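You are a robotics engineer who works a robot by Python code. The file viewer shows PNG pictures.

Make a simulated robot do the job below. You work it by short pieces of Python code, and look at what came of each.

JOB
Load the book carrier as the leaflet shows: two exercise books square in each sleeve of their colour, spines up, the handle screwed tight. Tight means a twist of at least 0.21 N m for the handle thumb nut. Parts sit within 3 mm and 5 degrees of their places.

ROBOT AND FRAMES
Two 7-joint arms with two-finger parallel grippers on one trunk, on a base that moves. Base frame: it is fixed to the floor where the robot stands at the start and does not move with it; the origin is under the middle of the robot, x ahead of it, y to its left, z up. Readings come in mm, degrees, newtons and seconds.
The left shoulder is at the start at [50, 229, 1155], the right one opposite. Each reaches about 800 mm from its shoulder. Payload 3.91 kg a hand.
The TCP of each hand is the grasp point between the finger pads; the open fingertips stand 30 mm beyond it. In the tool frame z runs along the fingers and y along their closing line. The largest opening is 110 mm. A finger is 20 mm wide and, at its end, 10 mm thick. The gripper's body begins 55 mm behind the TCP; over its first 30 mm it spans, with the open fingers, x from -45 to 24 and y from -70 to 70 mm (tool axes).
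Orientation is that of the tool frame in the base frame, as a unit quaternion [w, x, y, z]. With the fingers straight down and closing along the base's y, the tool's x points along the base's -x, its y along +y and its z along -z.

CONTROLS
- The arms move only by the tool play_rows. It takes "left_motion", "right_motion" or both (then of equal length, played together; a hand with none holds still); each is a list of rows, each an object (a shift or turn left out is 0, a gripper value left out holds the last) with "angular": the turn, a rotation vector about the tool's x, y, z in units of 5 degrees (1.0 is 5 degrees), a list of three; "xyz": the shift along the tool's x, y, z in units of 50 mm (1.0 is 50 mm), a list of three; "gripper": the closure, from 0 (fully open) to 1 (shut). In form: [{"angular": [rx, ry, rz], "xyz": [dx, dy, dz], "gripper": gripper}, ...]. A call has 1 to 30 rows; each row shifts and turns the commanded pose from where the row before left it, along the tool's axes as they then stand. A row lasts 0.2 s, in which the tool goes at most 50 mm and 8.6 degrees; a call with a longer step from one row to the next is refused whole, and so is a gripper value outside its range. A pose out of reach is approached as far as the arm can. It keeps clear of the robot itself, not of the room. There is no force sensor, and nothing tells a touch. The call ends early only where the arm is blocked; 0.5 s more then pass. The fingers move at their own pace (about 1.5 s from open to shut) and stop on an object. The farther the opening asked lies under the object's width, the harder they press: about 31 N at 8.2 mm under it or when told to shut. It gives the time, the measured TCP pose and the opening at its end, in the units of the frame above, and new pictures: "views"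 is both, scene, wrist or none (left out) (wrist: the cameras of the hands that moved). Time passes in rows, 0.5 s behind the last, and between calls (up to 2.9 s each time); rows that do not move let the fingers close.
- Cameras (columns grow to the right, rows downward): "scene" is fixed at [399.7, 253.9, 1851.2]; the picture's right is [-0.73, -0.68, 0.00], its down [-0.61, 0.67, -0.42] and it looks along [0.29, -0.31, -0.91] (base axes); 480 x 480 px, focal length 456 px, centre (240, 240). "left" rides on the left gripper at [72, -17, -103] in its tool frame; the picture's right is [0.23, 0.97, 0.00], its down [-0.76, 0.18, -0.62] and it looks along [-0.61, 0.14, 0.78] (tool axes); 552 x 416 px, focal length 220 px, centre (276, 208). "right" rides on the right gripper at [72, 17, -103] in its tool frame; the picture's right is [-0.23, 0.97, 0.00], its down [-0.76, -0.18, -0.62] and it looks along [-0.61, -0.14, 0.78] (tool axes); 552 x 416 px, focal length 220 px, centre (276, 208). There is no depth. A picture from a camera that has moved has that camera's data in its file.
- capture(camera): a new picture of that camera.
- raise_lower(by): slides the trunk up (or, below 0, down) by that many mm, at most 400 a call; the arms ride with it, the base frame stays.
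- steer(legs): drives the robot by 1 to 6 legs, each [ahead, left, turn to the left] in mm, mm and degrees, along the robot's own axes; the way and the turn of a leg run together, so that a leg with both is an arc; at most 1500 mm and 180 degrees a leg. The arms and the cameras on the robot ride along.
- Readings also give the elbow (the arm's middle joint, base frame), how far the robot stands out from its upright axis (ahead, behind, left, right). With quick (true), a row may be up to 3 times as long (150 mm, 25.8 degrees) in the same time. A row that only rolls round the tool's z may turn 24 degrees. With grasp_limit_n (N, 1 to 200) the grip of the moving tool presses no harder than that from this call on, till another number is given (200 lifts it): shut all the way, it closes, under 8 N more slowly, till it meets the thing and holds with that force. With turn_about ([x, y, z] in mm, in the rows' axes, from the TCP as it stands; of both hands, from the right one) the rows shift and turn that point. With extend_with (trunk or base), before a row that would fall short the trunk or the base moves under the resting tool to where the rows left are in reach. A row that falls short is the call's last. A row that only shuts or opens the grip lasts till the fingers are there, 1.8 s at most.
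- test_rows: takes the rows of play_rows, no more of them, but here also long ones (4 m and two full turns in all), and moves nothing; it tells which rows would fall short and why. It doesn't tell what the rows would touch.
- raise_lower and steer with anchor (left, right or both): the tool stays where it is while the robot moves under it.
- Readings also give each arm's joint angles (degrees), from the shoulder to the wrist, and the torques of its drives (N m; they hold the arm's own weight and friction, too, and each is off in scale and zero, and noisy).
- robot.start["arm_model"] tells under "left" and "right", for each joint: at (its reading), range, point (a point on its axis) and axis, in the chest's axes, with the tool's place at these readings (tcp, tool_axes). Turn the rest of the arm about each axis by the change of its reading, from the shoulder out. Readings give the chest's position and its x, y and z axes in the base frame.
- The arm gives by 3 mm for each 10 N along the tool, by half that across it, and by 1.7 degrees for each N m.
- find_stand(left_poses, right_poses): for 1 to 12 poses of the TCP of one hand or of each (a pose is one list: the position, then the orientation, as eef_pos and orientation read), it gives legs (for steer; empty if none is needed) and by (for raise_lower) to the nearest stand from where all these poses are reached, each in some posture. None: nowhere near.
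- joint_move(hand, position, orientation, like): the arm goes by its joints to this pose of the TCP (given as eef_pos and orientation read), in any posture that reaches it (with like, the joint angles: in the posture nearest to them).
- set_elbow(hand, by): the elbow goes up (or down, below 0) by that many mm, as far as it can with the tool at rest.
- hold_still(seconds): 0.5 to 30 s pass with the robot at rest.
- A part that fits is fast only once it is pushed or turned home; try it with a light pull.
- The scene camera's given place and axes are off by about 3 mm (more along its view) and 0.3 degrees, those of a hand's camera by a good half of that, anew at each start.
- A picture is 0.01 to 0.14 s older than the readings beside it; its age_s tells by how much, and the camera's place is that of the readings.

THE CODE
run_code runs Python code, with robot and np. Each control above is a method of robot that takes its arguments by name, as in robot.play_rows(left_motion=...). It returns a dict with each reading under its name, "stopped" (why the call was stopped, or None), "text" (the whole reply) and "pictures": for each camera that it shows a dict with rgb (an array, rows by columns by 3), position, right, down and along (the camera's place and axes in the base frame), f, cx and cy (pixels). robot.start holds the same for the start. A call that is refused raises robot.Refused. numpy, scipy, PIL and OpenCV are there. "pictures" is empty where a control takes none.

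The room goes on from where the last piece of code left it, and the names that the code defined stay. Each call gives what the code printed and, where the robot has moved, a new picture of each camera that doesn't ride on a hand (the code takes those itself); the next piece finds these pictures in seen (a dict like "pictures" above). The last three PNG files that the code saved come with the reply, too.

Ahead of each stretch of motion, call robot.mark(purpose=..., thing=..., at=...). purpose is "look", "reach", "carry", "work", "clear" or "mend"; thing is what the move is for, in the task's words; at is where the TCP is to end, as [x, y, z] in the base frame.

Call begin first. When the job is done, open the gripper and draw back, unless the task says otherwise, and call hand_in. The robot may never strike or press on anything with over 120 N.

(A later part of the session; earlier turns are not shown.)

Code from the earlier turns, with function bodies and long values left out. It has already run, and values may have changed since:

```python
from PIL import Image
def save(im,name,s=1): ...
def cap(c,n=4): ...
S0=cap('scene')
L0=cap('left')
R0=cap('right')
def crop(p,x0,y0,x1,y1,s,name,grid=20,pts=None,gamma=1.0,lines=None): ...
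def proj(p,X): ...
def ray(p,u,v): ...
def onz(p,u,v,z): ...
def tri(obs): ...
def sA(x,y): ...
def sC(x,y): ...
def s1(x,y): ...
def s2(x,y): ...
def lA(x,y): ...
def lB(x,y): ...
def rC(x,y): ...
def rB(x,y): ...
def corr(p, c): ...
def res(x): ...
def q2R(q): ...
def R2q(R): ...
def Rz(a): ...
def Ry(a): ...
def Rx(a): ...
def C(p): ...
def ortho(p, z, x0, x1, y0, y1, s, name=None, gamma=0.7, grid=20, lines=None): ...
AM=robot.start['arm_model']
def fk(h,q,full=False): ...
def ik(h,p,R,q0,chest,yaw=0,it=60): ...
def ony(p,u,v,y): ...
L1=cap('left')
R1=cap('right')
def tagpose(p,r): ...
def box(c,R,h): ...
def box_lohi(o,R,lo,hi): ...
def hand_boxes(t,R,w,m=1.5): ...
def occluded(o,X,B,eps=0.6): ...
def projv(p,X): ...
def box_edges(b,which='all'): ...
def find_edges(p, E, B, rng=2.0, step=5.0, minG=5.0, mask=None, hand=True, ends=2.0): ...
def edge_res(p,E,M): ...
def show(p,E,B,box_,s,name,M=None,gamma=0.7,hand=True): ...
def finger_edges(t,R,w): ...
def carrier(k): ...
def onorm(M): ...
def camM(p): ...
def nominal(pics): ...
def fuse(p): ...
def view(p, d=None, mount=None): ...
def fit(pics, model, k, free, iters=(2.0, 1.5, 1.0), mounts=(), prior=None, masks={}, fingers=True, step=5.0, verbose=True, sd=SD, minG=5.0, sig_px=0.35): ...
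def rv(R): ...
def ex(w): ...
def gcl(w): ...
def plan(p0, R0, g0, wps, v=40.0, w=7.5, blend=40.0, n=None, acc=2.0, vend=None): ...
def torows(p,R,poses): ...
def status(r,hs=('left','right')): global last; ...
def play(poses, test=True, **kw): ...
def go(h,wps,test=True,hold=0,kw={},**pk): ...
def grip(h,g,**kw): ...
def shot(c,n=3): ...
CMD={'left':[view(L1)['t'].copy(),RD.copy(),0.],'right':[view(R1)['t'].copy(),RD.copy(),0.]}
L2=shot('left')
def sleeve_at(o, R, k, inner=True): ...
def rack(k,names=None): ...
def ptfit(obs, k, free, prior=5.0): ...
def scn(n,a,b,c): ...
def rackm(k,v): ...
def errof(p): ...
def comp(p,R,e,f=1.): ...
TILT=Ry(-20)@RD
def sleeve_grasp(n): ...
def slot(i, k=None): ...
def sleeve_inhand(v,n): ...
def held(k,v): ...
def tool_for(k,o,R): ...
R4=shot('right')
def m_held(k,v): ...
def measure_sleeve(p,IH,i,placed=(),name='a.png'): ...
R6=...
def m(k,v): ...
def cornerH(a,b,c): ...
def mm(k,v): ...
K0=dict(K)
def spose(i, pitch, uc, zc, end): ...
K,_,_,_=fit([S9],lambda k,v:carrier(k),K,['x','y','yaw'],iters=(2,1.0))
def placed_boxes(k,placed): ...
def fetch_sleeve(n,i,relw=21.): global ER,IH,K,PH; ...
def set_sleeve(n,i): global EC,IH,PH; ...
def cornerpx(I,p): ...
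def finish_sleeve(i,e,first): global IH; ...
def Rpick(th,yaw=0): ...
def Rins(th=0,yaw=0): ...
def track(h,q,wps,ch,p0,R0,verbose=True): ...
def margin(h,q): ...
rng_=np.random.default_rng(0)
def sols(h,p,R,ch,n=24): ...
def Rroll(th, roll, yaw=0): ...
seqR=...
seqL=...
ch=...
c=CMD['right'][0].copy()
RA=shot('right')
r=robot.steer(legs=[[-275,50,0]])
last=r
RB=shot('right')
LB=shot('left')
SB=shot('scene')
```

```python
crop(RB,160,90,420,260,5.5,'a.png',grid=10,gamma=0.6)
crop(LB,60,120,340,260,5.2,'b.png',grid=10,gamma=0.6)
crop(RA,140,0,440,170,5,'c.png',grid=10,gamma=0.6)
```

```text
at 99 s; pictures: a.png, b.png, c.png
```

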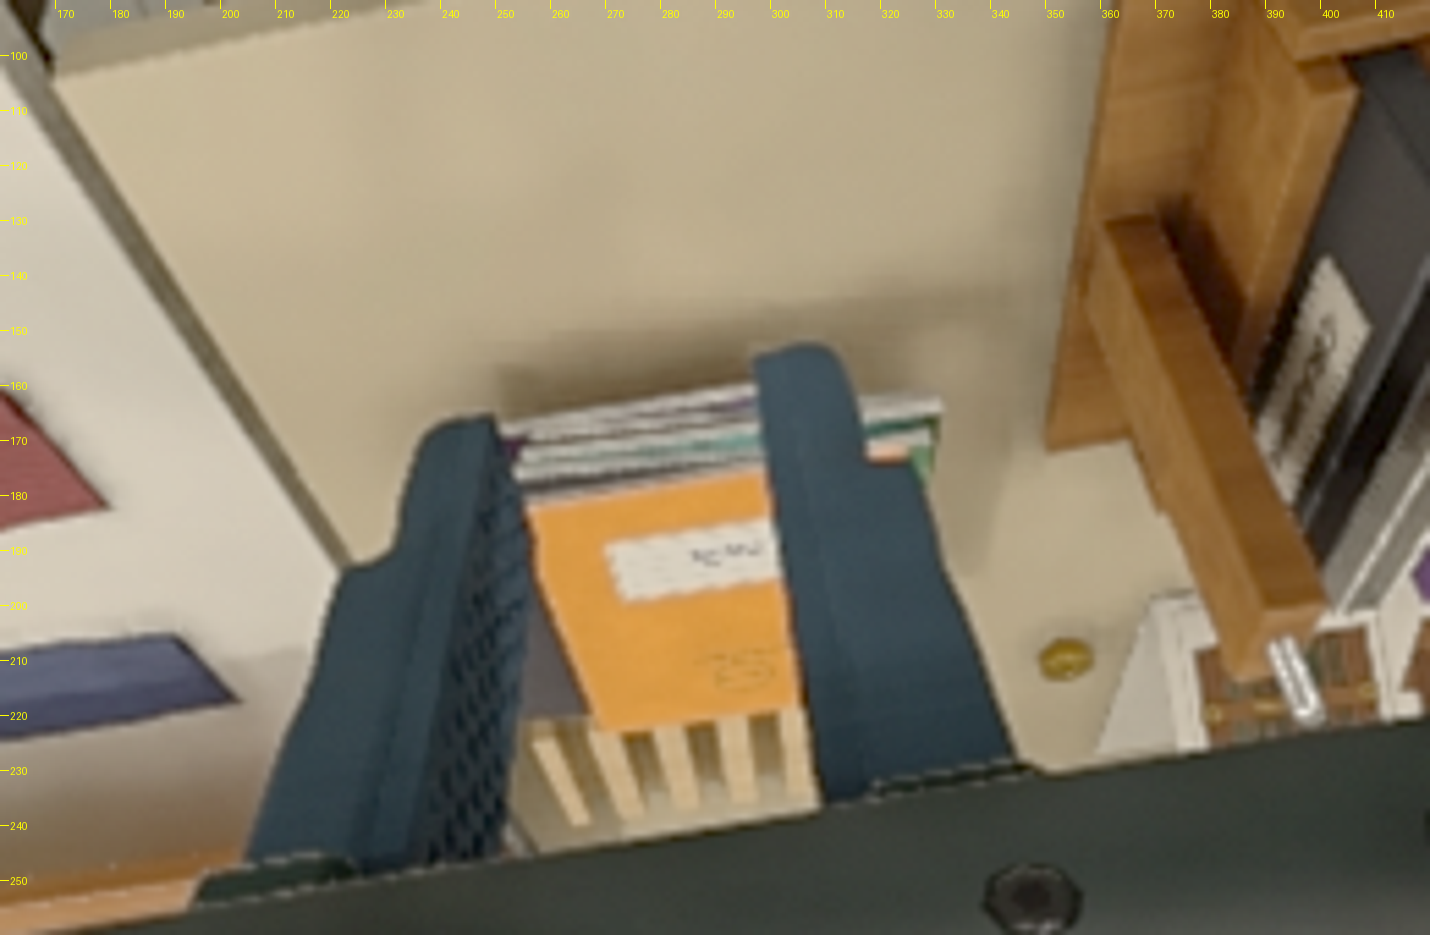

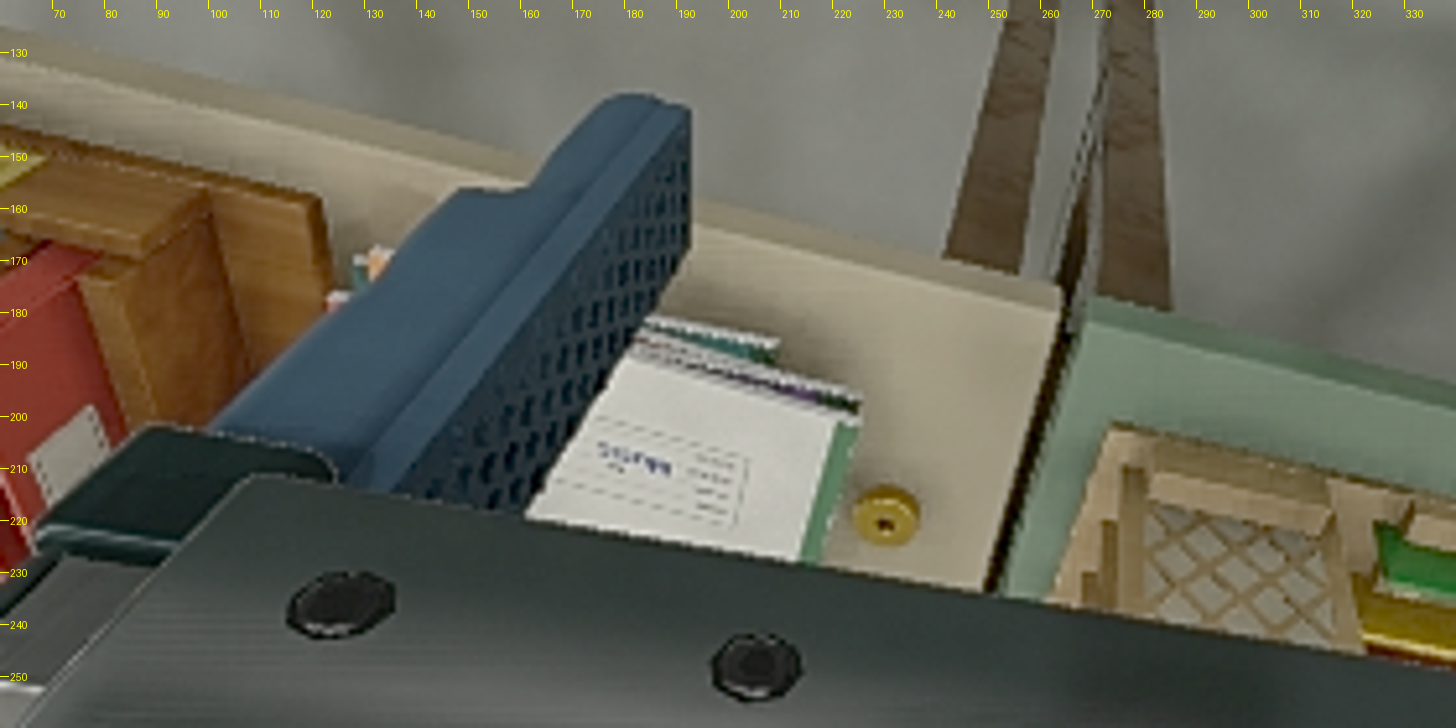

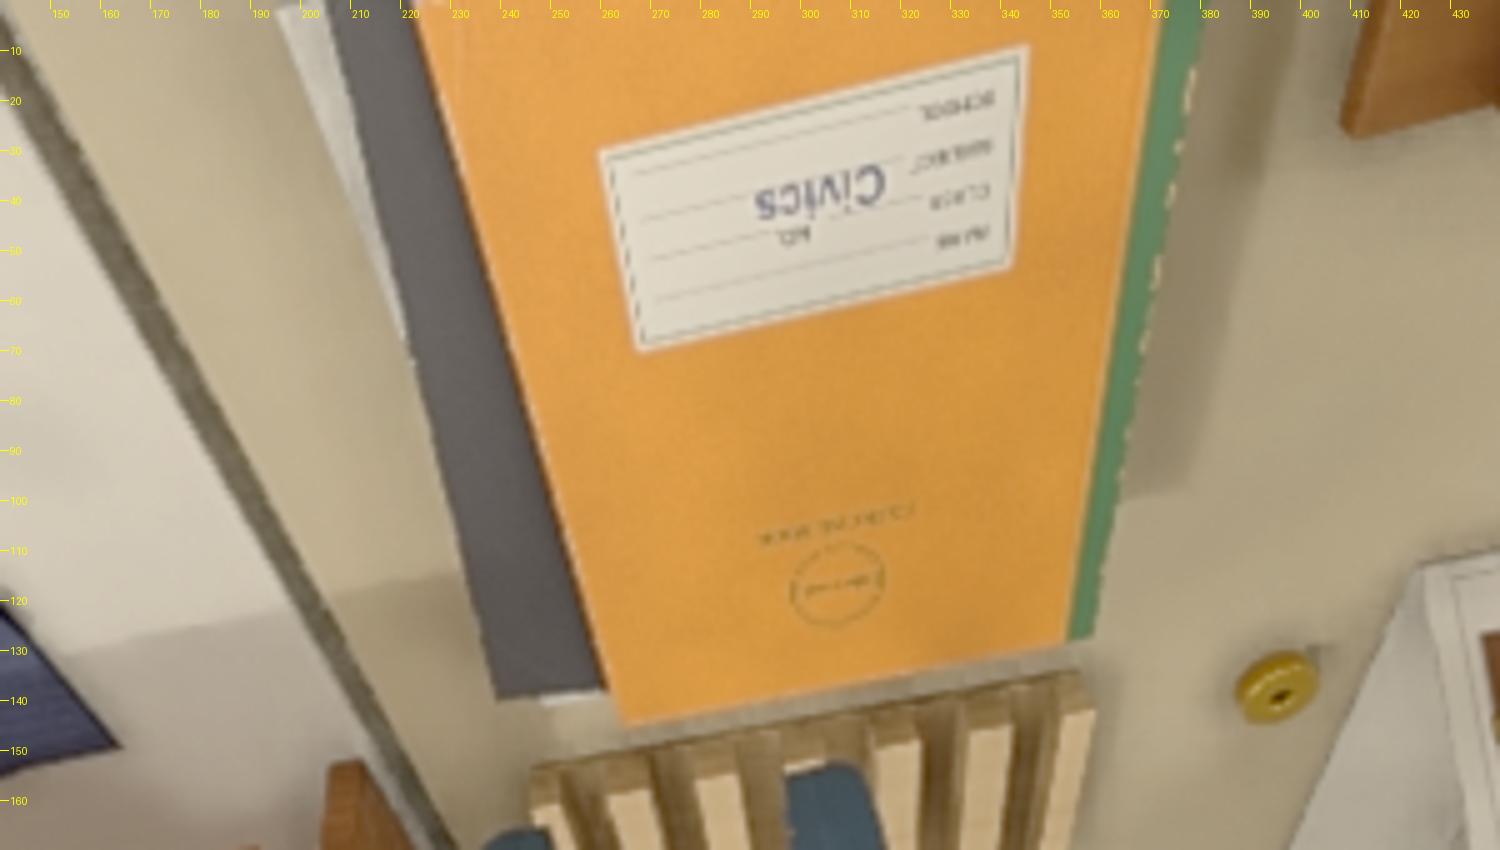

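```python
np.set_printoptions(precision=2)
print(tri([(view(RB),169.7,104.3),(view(S0),1244/3,681/3),(view(R0),147.5,154.2)]))
print(tri([(view(LB),263.3,179.7),(view(L0),378.2,146.5),(view(L1),472,41)]))
code=r'''
KB=dict(bL=182.,bW=151.5,bT=5.3)
def book_at(o,R,k=None):
    # o: centre of the top face; local x along the spine, y toward the spine
    k=k or KB
    return box_lohi(o,R,(-k['bL']/2,-k['bW']/2,-k['bT']),(k['bL']/2,k['bW']/2,0))
def pilebook(k,n): return book_at(np.array([k[n+'x'],k[n+'y'],k[n+'z']]),Rz(k[n+'a']),k if 'bL' in k else None)
def fromcorners(nl,nr,fr):
    nl,nr,fr=[np.array(q) for q in(nl,nr,fr)];c=(nl+fr)/2;d=fr-nr;return c[0],c[1],c[2],np.degrees(np.arctan2(d[1],d[0]))
'''
exec(code)
kb=dict(KB)
for n,cs in (('R1',([589,-206.6,843],[581,-357.9,843],[762,-368.4,843])),('L1',([485.2,336.3,843],[465.2,186.4,843],[646.8,163,843]))):
    for s,val in zip('xyza',fromcorners(*cs)):kb[n+s]=val
def m2(k,v):
    B=[pilebook(k,n) for n in('R1','L1')];E=[]
    for b in B:E+=box_edges(b,'top')
    return B+carrier(K if v.get('late') else K0)[0],E
for p in(RA,RB,LB,SB):p['late']=1
PL=[S0,L0,L1,R0,R1,R4,RA,RB,LB,L2]
kb2,_,dd,Ms=fit(PL,m2,kb,[n for n in kb if n!='bT'],iters=(2.5,1.5,1.0),verbose=2)
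hp=[p for p in PL if p['cam']!='scene']
B,E=m2(kb2,view(R4));E=box_edges(B[0])
show(view(R4,dd[4]),E,B,(55,130,245,250),7.5,'a.png');show(view(R6),E,B,(55,160,245,270),7.5,'b.png',gamma=0.5)
show(view(L2,dd[8]),box_edges(B[1]),B,(60,0,330,200),5,'c.png');
```

```text
(array([ 427.25, -453.34,  770.73]), [array([-0.1, -0.7]), array([-0.2,  0.3]), array([-0.4,  0.8])])
(array([460.88, 407.68, 774.05]), [array([0.5, 0.4]), array([-0.4,  0.3]), array([ 0.1, -1.1])])
bL=183.37(0.22) bW=152.10(0.18) R1x=675.91(0.27) R1y=-286.12(0.25) R1z=843.63(0.36) R1a=-2.74(0.11) L1x=565.41(0.21) L1y=251.47(0.20) L1z=843.20(0.34) L1a=-7.45(0.11)
  scene 103 med 0.15;  left 77 med 0.15;  left 101 med 0.12;  right 40 med 0.11;  right 75 med 0.15;  right 57 med 0.05;  right 71 med 0.08;  right 18 med 0.14;  left 11 med 0.1;  left 78 med 0.16;
   d [-0.02 -0.1   0.01 -0.03  0.01 -0.02]
   d [ 0.04 -0.15 -0.11 -0.01 -0.01  0.  ]
   d [ 0.25 -0.14 -0.09 -0.03 -0.03 -0.02]
   d [-0.02 -0.04 -0.21  0.    0.03 -0.  ]
   d [-0.02  0.03 -0.09  0.02  0.01 -0.  ]
   d [-0.02 -0.11  0.03 -0.01 -0.   -0.  ]
   d [ 0.3   0.18  0.3   0.02 -0.06  0.03]
   d [-0.06  0.09 -0.06  0.01  0.01  0.01]
   d [-0.13 -0.04  0.22 -0.02  0.01 -0.  ]
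at 99 s; pictures: a.png, b.png, c.png
```

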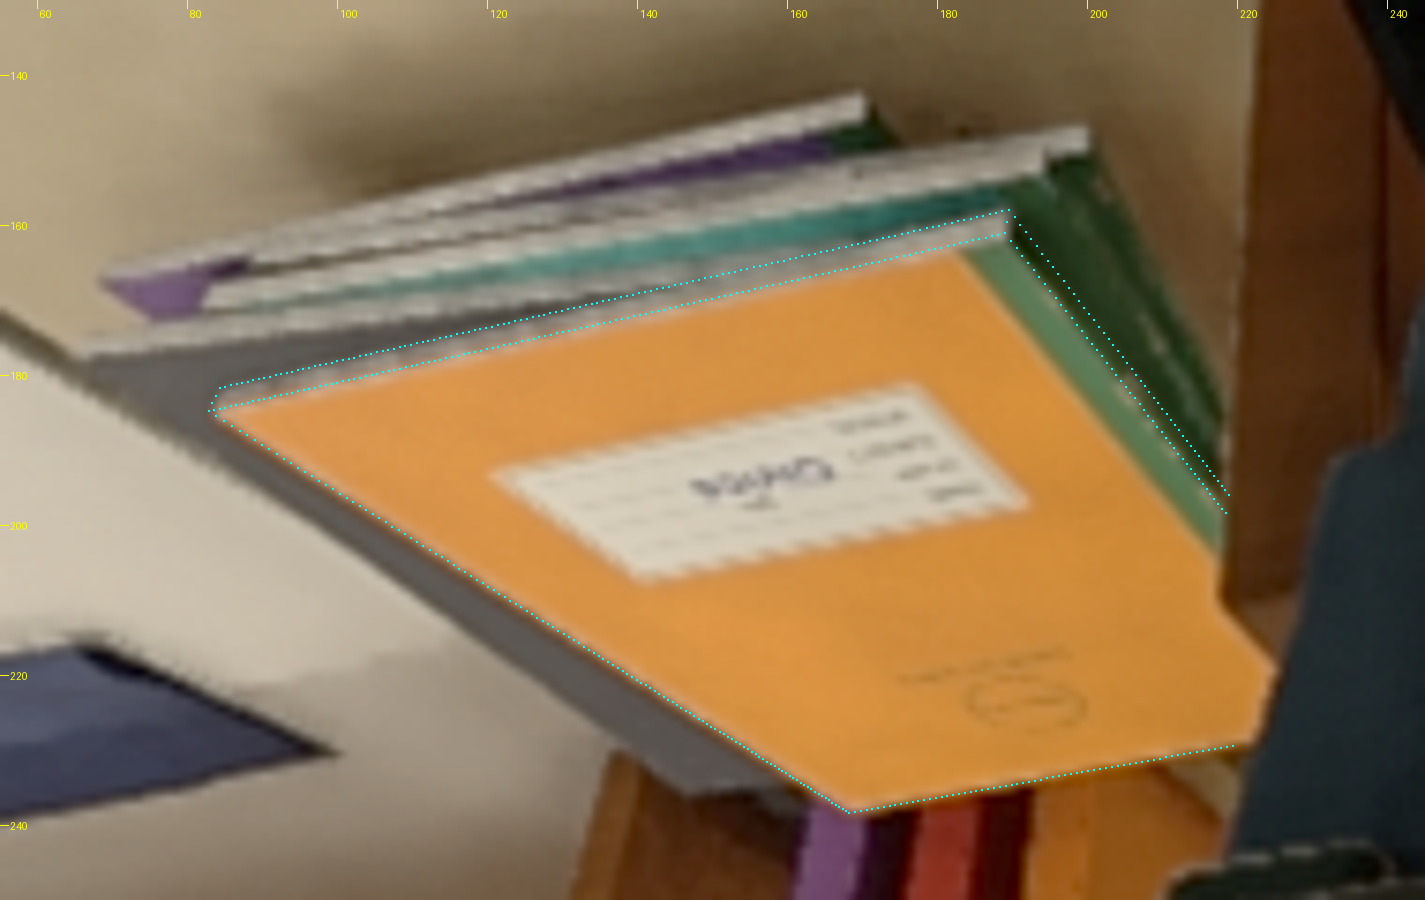

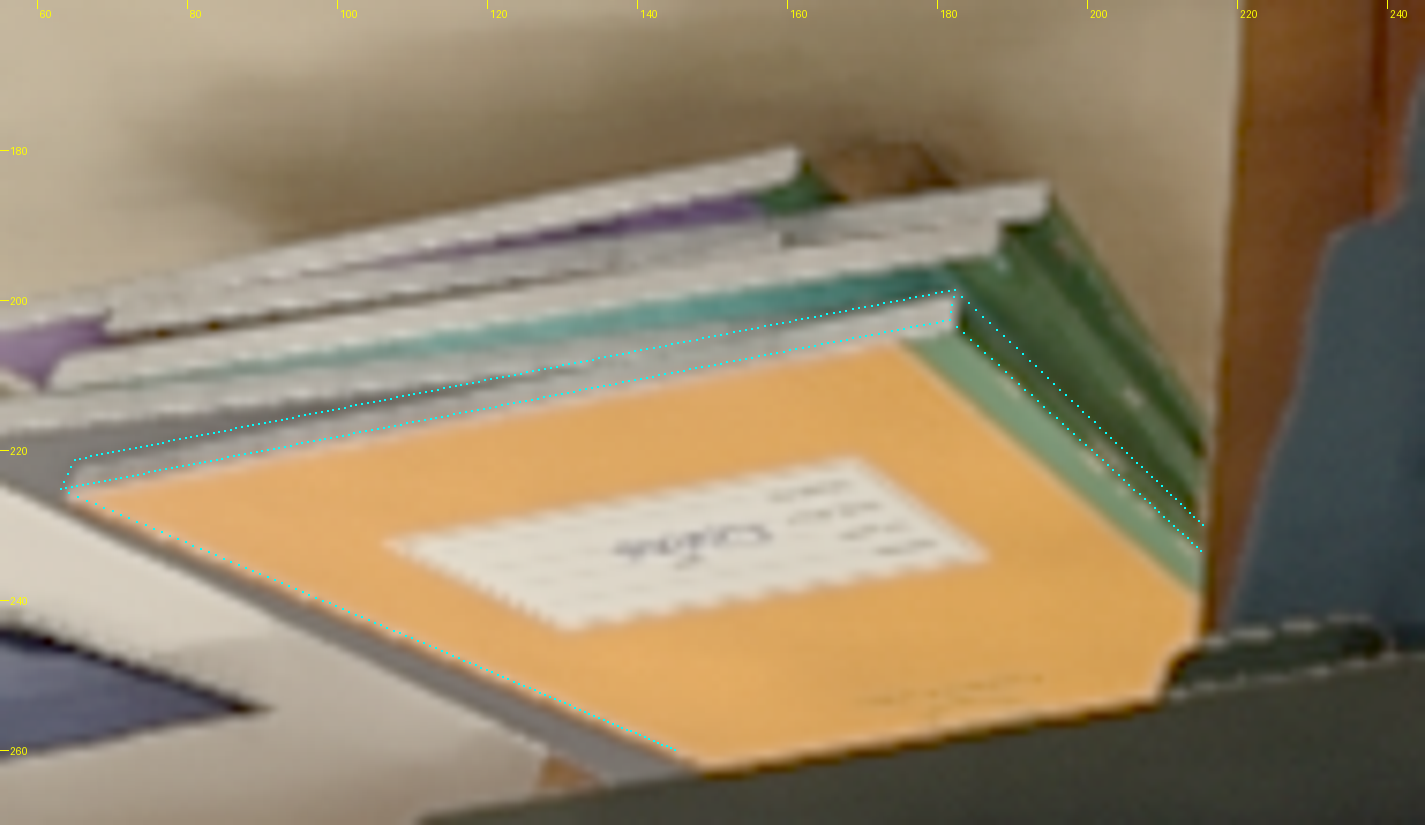

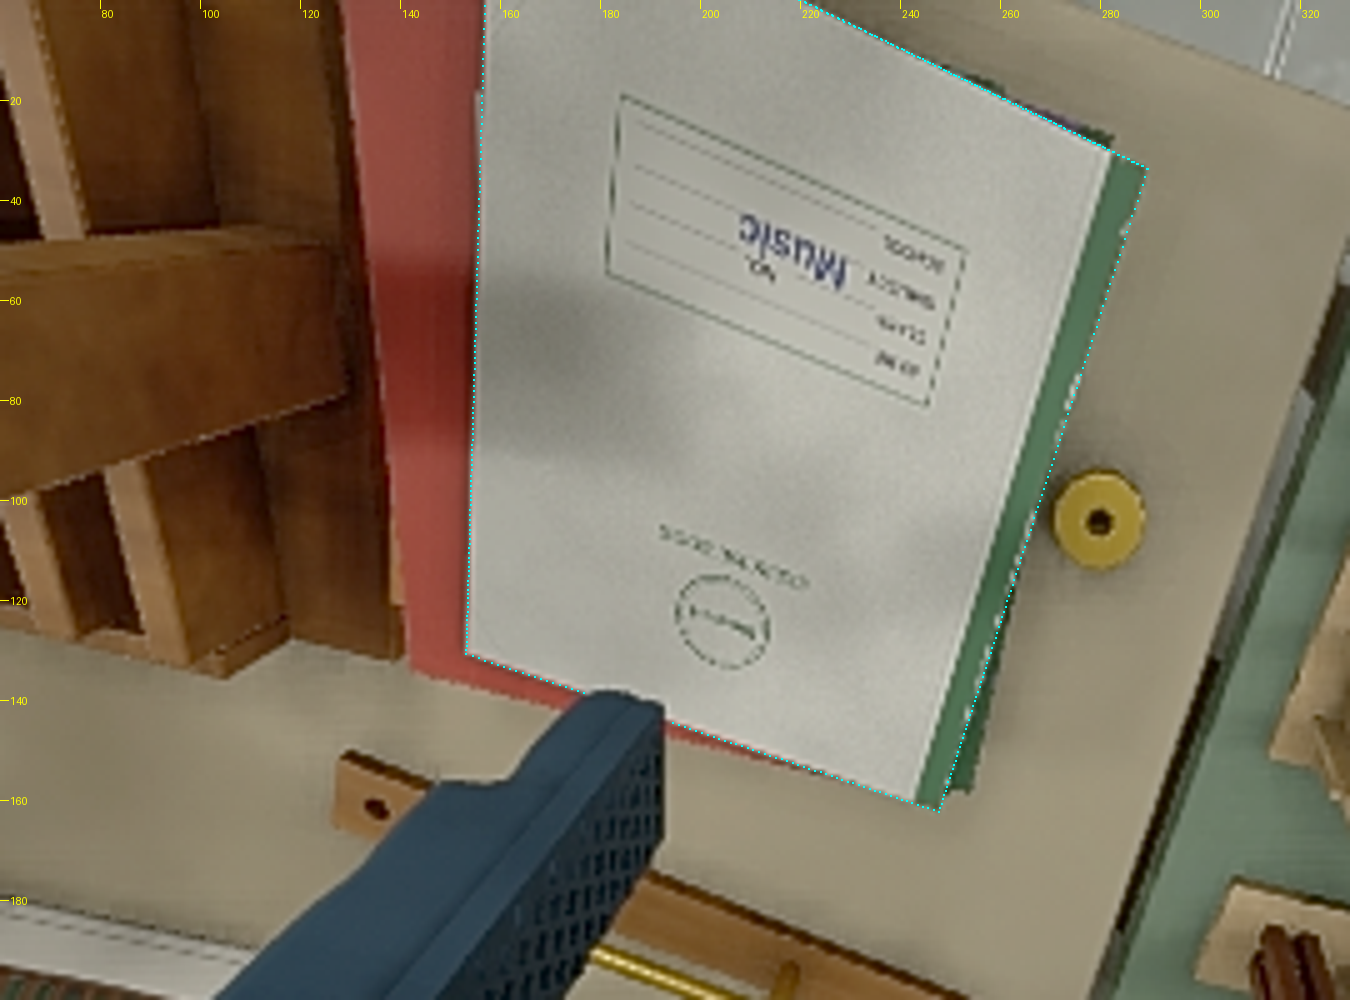

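```python
V6=view(R6)
for n,x,y,z in[('riser corner',915,143,775),('riser front more right',820,160,775),('riser left side',962,183,775),('purple NL',797,147,811.5),('b5? NL',780,232,817),('b4 NL',1047,180,817),('b4 NL',1047,180,822),('teal NL',998,222,827.5),('teal NL top',998,254,832.9),('orange NL top',957,333,843.5),('orange NL bot',957,294,838.2),('purple NL top',800,177,816.8)]:
    print(n,onz(V6,55+x/7.5,160+y/7.5,z))
V4=view(R4)
for n,a,b in[('orange NL top',(1010,240),(957,333)),('orange NL bot',(1012,212),(957,294)),('purple NL bot',(863,91),(797,147)),('purple NL top',(866,117),(800,177)),('b4 NL bot',(1088,125),(1047,180)),('b4 NL top',(1088,152),(1050,214)),('teal NL top',(1043,172),(998,254))]:
    print(n,tri([(V4,55+a[0]/7.5,130+a[1]/7.5),(V6,55+b[0]/7.5,160+b[1]/7.5)]))
ch=np.array(last['chest position']);hd=0.36
def jpath(h,q0,q1):
    for f in np.linspace(0,1,9):
        t,R,pts,_=fk(h,np.array(q0)*(1-f)+np.array(q1)*f,True);w=lambda p:Rz(hd)@p+ch
        print('  tip',np.round(w(t+30*R[:,2])),'cam',np.round(w(t+R@[72,0,-103])),'wrist',np.round(w(pts[5])),'elb',np.round(w(pts[3])))
pR=np.array([600,-286,960]);qR,e,a,el=ik('right',pR,Rins(35,-2),[71,33,-89,57,35,-29,-122],ch,hd);print(qR,e,a,el)
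jpath('right',last['right_joint angles'],qR)
pL=np.array([470,300,980]);qL,e,a,el=ik('left',pL,Rins(35,-20),[58,48,-76,91,18,-46,-112],ch,hd);print(qL,e,a,el)
jpath('left',last['left_joint angles'],qL)
```

```text
riser corner [ 620.   -246.24  775.  ]
riser front more right [ 618.4  -265.26  775.  ]
riser left side [ 633.23 -245.34  775.  ]
purple NL [ 578.94 -231.1   811.5 ]
b5? NL [ 590.29 -241.86  817.  ]
b4 NL [ 592.85 -196.59  817.  ]
b4 NL [ 587.49 -192.61  822.  ]
teal NL [ 587.93 -200.29  827.5 ]
teal NL top [ 588.7  -200.01  832.9 ]
orange NL top [ 591.44 -206.96  843.5 ]
orange NL bot [ 589.17 -206.28  838.2 ]
purple NL top [ 579.94 -230.18  816.8 ]
orange NL top (array([ 588.24, -204.51,  845.96]), [array([0.1, 0. ]), array([-0.1, -0. ])])
orange NL bot (array([ 588.92, -205.89,  838.49]), [array([-0.1, -0. ]), array([0.1, 0. ])])
purple NL bot (array([ 577.58, -230.09,  812.73]), [array([0.2, 0.1]), array([-0.3, -0.1])])
purple NL top (array([ 579.6 , -230.2 ,  816.96]), [array([0.2, 0.1]), array([-0.2, -0.1])])
b4 NL bot (array([ 592.94, -196.54,  816.97]), [array([-0.1, -0. ]), array([0.1, 0. ])])
b4 NL top (array([ 593.9 , -196.18,  822.87]), [array([0.1, 0. ]), array([-0.2, -0. ])])
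teal NL top (array([ 585.27, -197.71,  835.7 ]), [array([0.3, 0.1]), array([-0.3, -0. ])])
[  76.96   49.19  -87.18   89.34   33.13  -48.12 -115.07] 3.26540580689313e-13 1.899447897418587e-14 [ 206.49 -459.91 1109.27]
  tip [ 358. -280. 1022.] cam [ 245. -281. 1122.] wrist [ 284. -281. 1229.] elb [ 112. -525. 1191.]
  tip [ 357. -196. 1021.] cam [ 258. -242. 1125.] wrist [ 309. -282. 1218.] elb [ 126. -519. 1186.]
  tip [ 370. -128. 1051.] cam [ 277. -206. 1142.] wrist [ 333. -282. 1204.] elb [ 141. -512. 1180.]
  tip [ 407.  -88. 1097.] cam [ 311. -181. 1168.] wrist [ 356. -282. 1187.] elb [ 154. -505. 1172.]
  tip [ 469.  -85. 1135.] cam [ 360. -173. 1191.] wrist [ 378. -282. 1168.] elb [ 167. -497. 1162.]
  tip [ 542. -116. 1142.] cam [ 420. -185. 1199.] wrist [ 398. -282. 1147.] elb [ 179. -488. 1151.]
  tip [ 605. -171. 1108.] cam [ 480. -212. 1184.] wrist [ 416. -282. 1123.] elb [ 189. -479. 1138.]
  tip [ 637. -234. 1036.] cam [ 530. -248. 1141.] wrist [ 431. -281. 1097.] elb [ 199. -470. 1124.]
  tip [ 625. -287.  943.] cam [ 557. -284. 1078.] wrist [ 444. -281. 1069.] elb [ 206. -460. 1109.]
[  80.13   76.85  -91.87  113.85   54.11  -29.91 -144.11] 1.2710574864626038e-13 2.5892170688434063e-14 [  76.63  516.21 1141.36]
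  tip [ 284.  392. 1049.] cam [ 212.  391. 1182.] wrist [ 284.  392. 1269.] elb [  33.  526. 1173.]
  tip [ 299.  301. 1047.] cam [ 224.  355. 1167.] wrist [ 295.  387. 1249.] elb [  39.  525. 1172.]
  tip [ 313.  225. 1075.] cam [ 236.  316. 1167.] wrist [ 304.  383. 1228.] elb [  45.  524. 1169.]
  tip [ 341.  177. 1121.] cam [ 253.  285. 1180.] wrist [ 311.  378. 1206.] elb [  51.  523. 1166.]
  tip [ 388.  166. 1159.] cam [ 282.  267. 1198.] wrist [ 317.  373. 1183.] elb [  57.  522. 1163.]
  tip [ 445.  186. 1167.] cam [ 322.  266. 1207.] wrist [ 322.  368. 1160.] elb [  62.  520. 1158.]
  tip [ 494.  224. 1132.] cam [ 368.  278. 1196.] wrist [ 324.  363. 1137.] elb [  67.  519. 1153.]
  tip [ 516.  264. 1057.] cam [ 408.  297. 1158.] wrist [ 325.  358. 1113.] elb [  72.  518. 1148.]
  tip [493. 292. 963.] cam [ 430.  315. 1098.] wrist [ 324.  353. 1089.] elb [  77.  516. 1141.]
at 99 s; pictures: none, as the robot has not moved
```

```python
KB.update(bL=182.8,bW=151.8)
pR=np.array([655,-286,915.]);RR=Rins(35,-2.7)
qR,e,a,el=ik('right',pR,RR,qR,ch,hd);print(qR,e,el)
jpath('right',last['right_joint angles'],qR)
robot.mark(purpose='reach',thing='orange exercise book',at=pR.tolist())
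r=robot.joint_move(hand='right',position=pR.tolist(),orientation=R2q(RR),like=qR.tolist())
CMD['right']=[pR.copy(),RR.copy(),gcl(30)]
status(r,['right']);print(r['right_joint torques'])
P1=shot('right')
crop(P1,0,0,552,300,2.7,'a.png',gamma=0.7)
```

```text
[  75.47   38.48  -90.4    68.99   34.05  -38.17 -116.83] 2.4116620165382783e-13 [ 240.83 -415.34 1093.27]
  tip [ 358. -280. 1022.] cam [ 245. -281. 1122.] wrist [ 284. -281. 1229.] elb [ 112. -525. 1191.]
  tip [ 366. -201. 1017.] cam [ 268. -243. 1125.] wrist [ 321. -282. 1217.] elb [ 133. -515. 1187.]
  tip [ 389. -135. 1041.] cam [ 299. -208. 1139.] wrist [ 356. -283. 1200.] elb [ 153. -505. 1181.]
  tip [ 437.  -95. 1078.] cam [ 344. -182. 1158.] wrist [ 389. -284. 1180.] elb [ 173. -493. 1172.]
  tip [ 508.  -89. 1106.] cam [ 402. -173. 1173.] wrist [ 419. -284. 1155.] elb [ 190. -479. 1160.]
  tip [ 588. -117. 1106.] cam [ 469. -183. 1173.] wrist [ 445. -283. 1127.] elb [ 206. -465. 1146.]
  tip [ 655. -170. 1068.] cam [ 534. -209. 1150.] wrist [ 468. -282. 1095.] elb [ 220. -449. 1130.]
  tip [ 690. -233.  993.] cam [ 585. -246. 1102.] wrist [ 486. -281. 1061.] elb [ 232. -433. 1112.]
  tip [ 680. -287.  898.] cam [ 612. -284. 1033.] wrist [ 499. -279. 1024.] elb [ 241. -415. 1093.]
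right t=102.7 pos [ 654.1 -285.9  914.9] err [-0.9  0.1 -0.1] rot [-0.01  0.08 -0.02] w 29.8 q [75, 38, -90, 69, 34, -38, -117] elb [242, -414, 1092] ch 1157.4
[15.06, 2.34, 5.91, 0.78, -0.55, 0.64, 0.04]
at 103 s; pictures: scene, a.png
```

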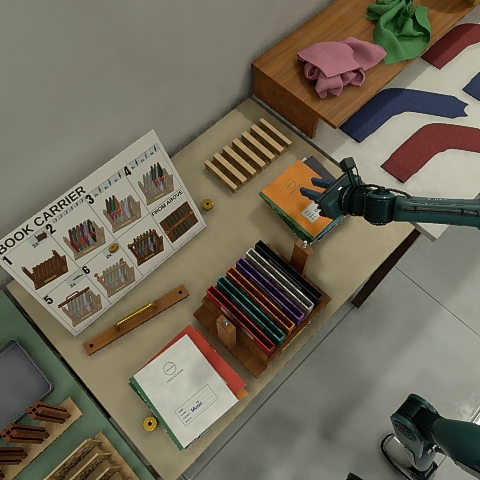

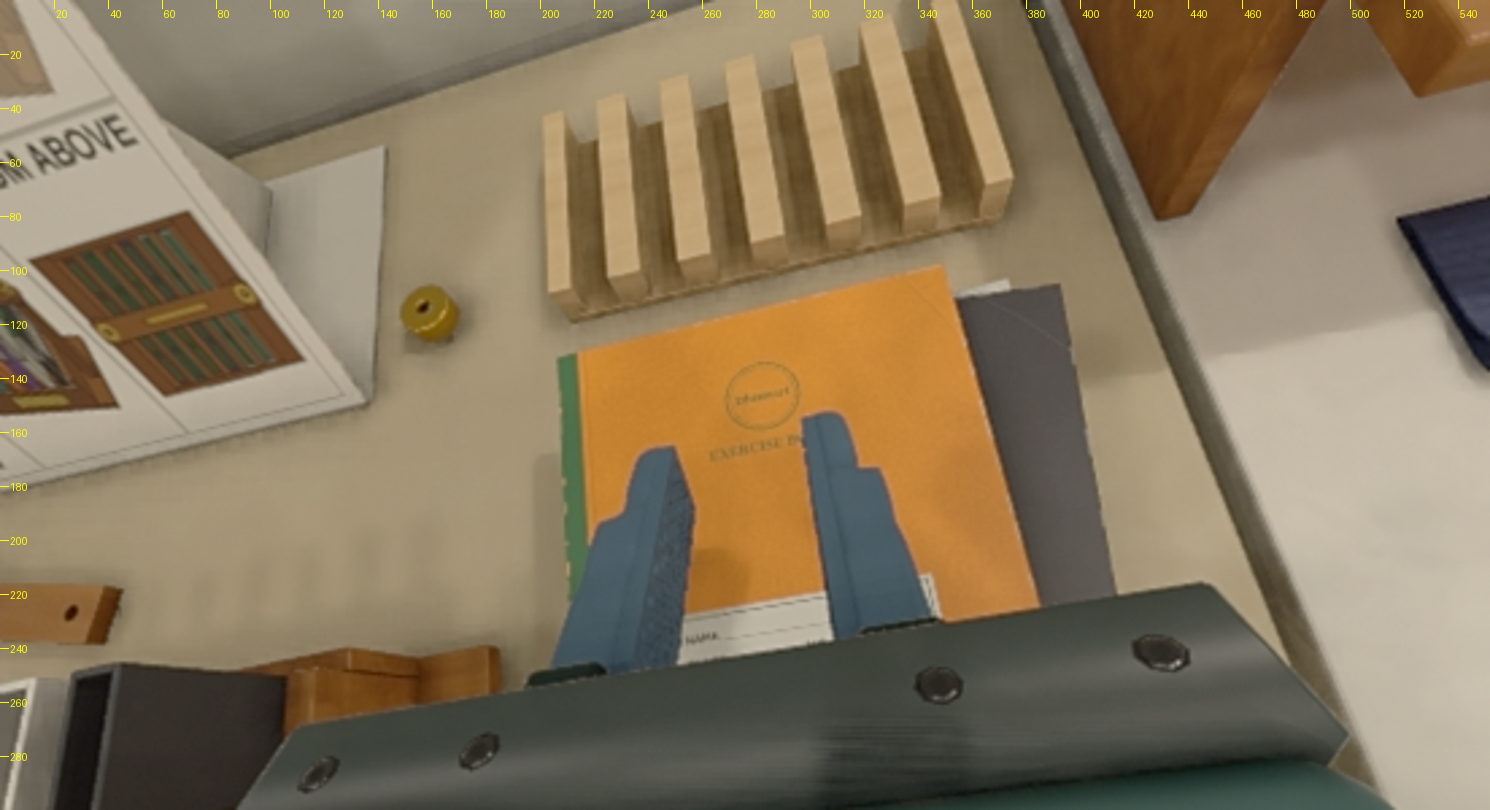

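```python
code=r'''
def force(h,r0,r1):
    q=r1[h+'_joint angles'];t,R,pts,axs=fk(h,q,True);tip=t+R@np.array([-10,0,30])
    J=np.cross(axs,tip-pts)/1000
    d=np.array(r1[h+'_joint torques'])-np.array(r0[h+'_joint torques'])
    w=1/np.array([.6,.6,.4,.5,.12,.12,.06])
    return -np.linalg.lstsq(J*w[:,None],d*w,rcond=None)[0]
def drag_pose(pt,yaw,press):
    R=Rins(35,yaw);return np.array(pt)-[0,0,press]-R@np.array([-10,0,30]),R
'''
exec(code)
kr,_,dd,_=fit([P1],lambda k,v:([pilebook(k,'R1')],box_edges(pilebook(k,'R1'),'top')),{**kb2,**KB},['R1z'],iters=(2,1),verbose=2,prior={'R1z':(843.6,3)})
r0=last
p,R=drag_pose([690,-286.5,843.5],-2.7,1.0)
robot.mark(purpose='work',thing='orange exercise book',at=(p-[36,0,0]).tolist())
go('right',[(p+[0,0,8],R,None,6),(p,R,None)],v=14,vend=4)
print(last['right_joint torques'],force('right',r0,last))
```

```text
R1z=843.69(0.49)
  right 63 med 0.19;
   d [-0.28  0.95 -0.    0.05  0.01  0.03]
right t=104.5 pos [ 671.  -286.   868.6] err [-0.18 -0.39  0.7 ] rot [ 0.04 -0.18  0.14] w 29.8 q [71, 32, -90, 57, 32, -31, -117] elb [251, -389, 1068] ch 1157.4
[14.15, 2.73, 4.19, 1.19, -0.32, 0.32, 0.05] [3.57 0.15 0.79]
at 105 s; pictures: scene
```

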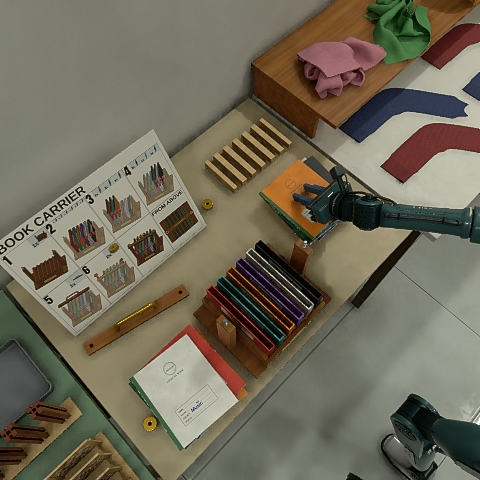

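```python
P2=shot('right');r1=last
d=Rz(-2.7)@np.array([-1.,0,0])
go('right',[(p+d*16-[0,0,0.5],R,None)],v=6)
print(last['right_joint torques'],force('right',r0,last))
P3=shot('right');S3=shot('scene')
def m1(k,v): return [pilebook(k,'R1')],box_edges(pilebook(k,'R1'),'top')
B,E=m1({**kb2,**KB},None)
a=show(view(P2),E,B,(150,20,480,260),2.3,None);b=show(view(P3),E,B,(150,20,480,260),2.3,None)
def side(ims,name):
    W=sum(i.width for i in ims);I=Image.new('RGB',(W,max(i.height for i in ims)));x=0
    for i in ims:I.paste(i,(x,0));x+=i.width
    I.save(name)
side([a,b],'a.png')
side([show(view(SB),E,B,(250,145,370,255),6,None),show(view(S3),E,B,(250,145,370,255),6,None)],'b.png')
```

```text
right t=105.8 pos [ 654.1 -285.6  868.6] err [-1.1  -0.74  1.2 ] rot [ 0.04 -0.18  0.14] w 29.8 q [70, 36, -89, 64, 28, -34, -114] elb [242, -402, 1071] ch 1157.4
[13.24, 2.69, 4.44, 0.94, -0.18, 0.32, 0.0] [3.03 0.14 1.79]
at 106 s; pictures: scene, a.png, b.png
```

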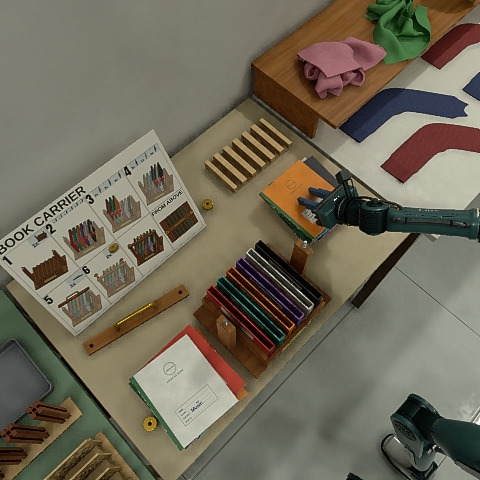

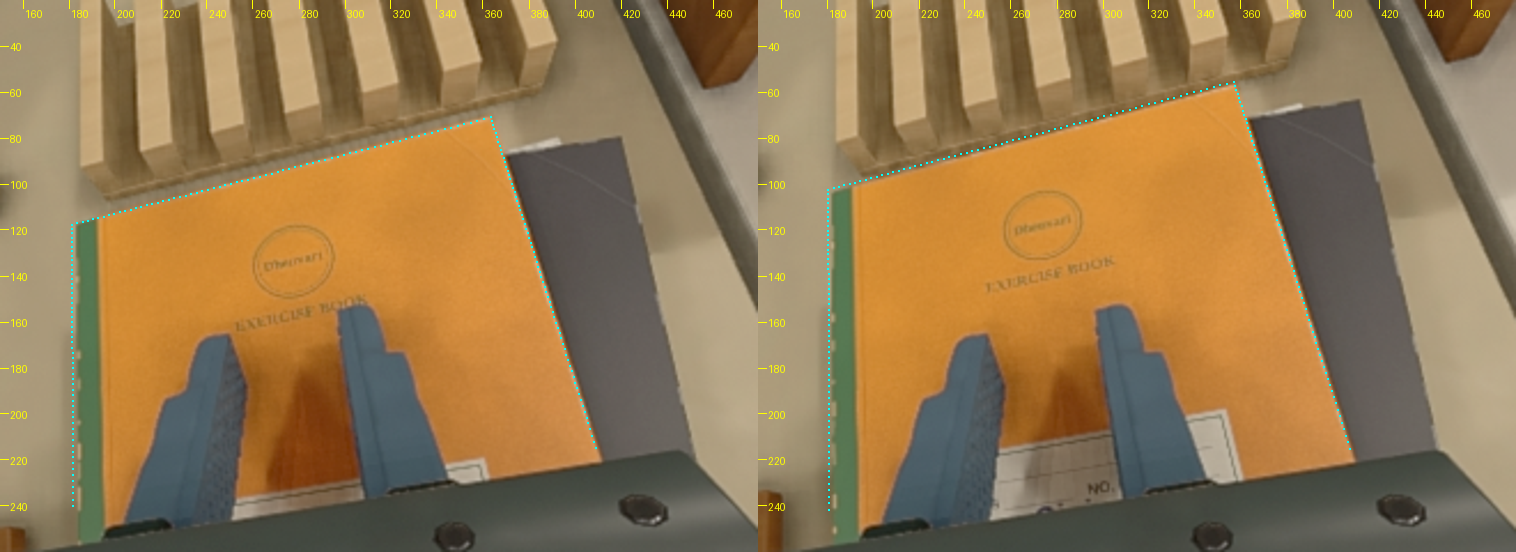

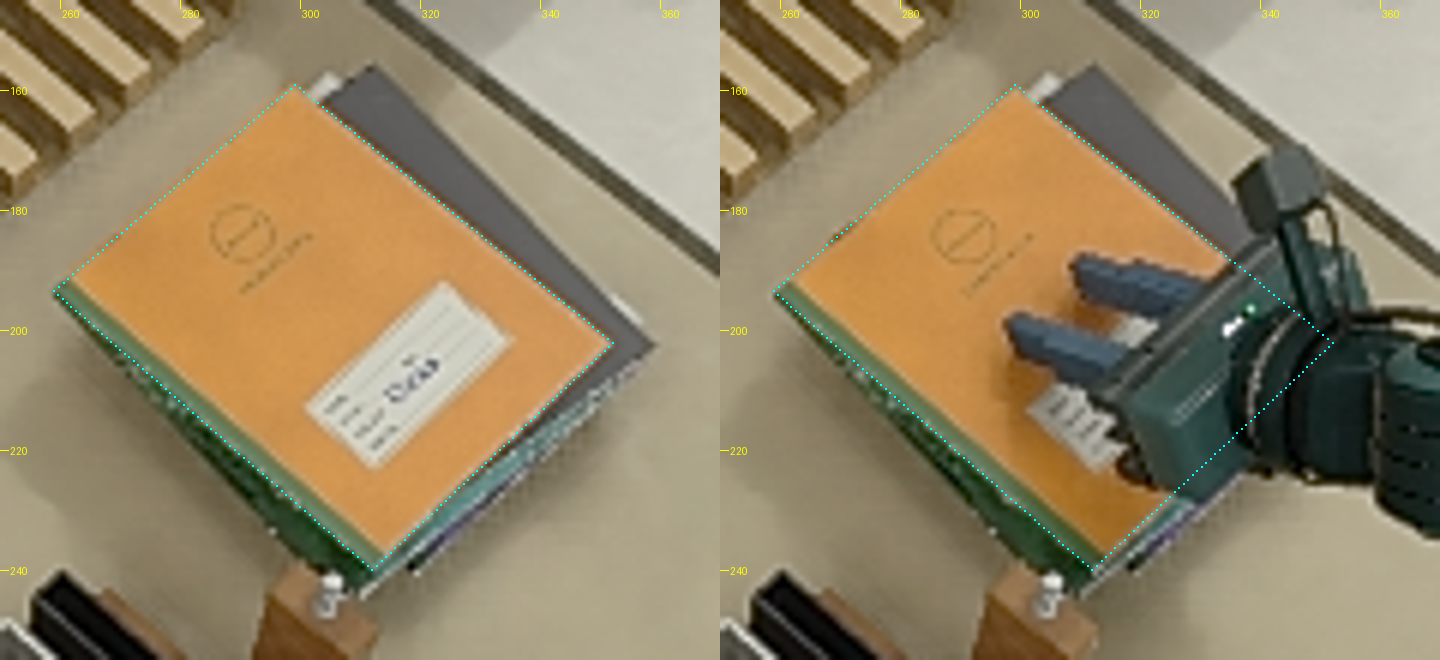

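```python
go('right',[(p+d*17-[0,0,2.0],R,None,1),(p+d*33-[0,0,2.0],R,None)],v=5)
print(last['right_joint torques'],force('right',r0,last))
P4=shot('right');S4b=shot('scene')
side([show(view(P3),E,B,(150,20,480,260),2.3,None),show(view(P4),E,B,(150,20,480,260),2.3,None)],'a.png')
side([show(view(S3),E,B,(250,145,370,255),6,None),show(view(S4b),E,B,(250,145,370,255),6,None)],'b.png')
```

```text
right t=107.4 pos [ 636.4 -283.6  868.8] err [-1.82  0.46  2.9 ] rot [ 0.04 -0.18  0.14] w 29.8 q [69, 39, -88, 70, 25, -37, -111] elb [234, -416, 1067] ch 1157.4
[12.31, 2.79, 4.41, 1.21, -0.15, 0.24, -0.01] [4.12 0.29 1.84]
at 107 s; pictures: scene, a.png, b.png
```

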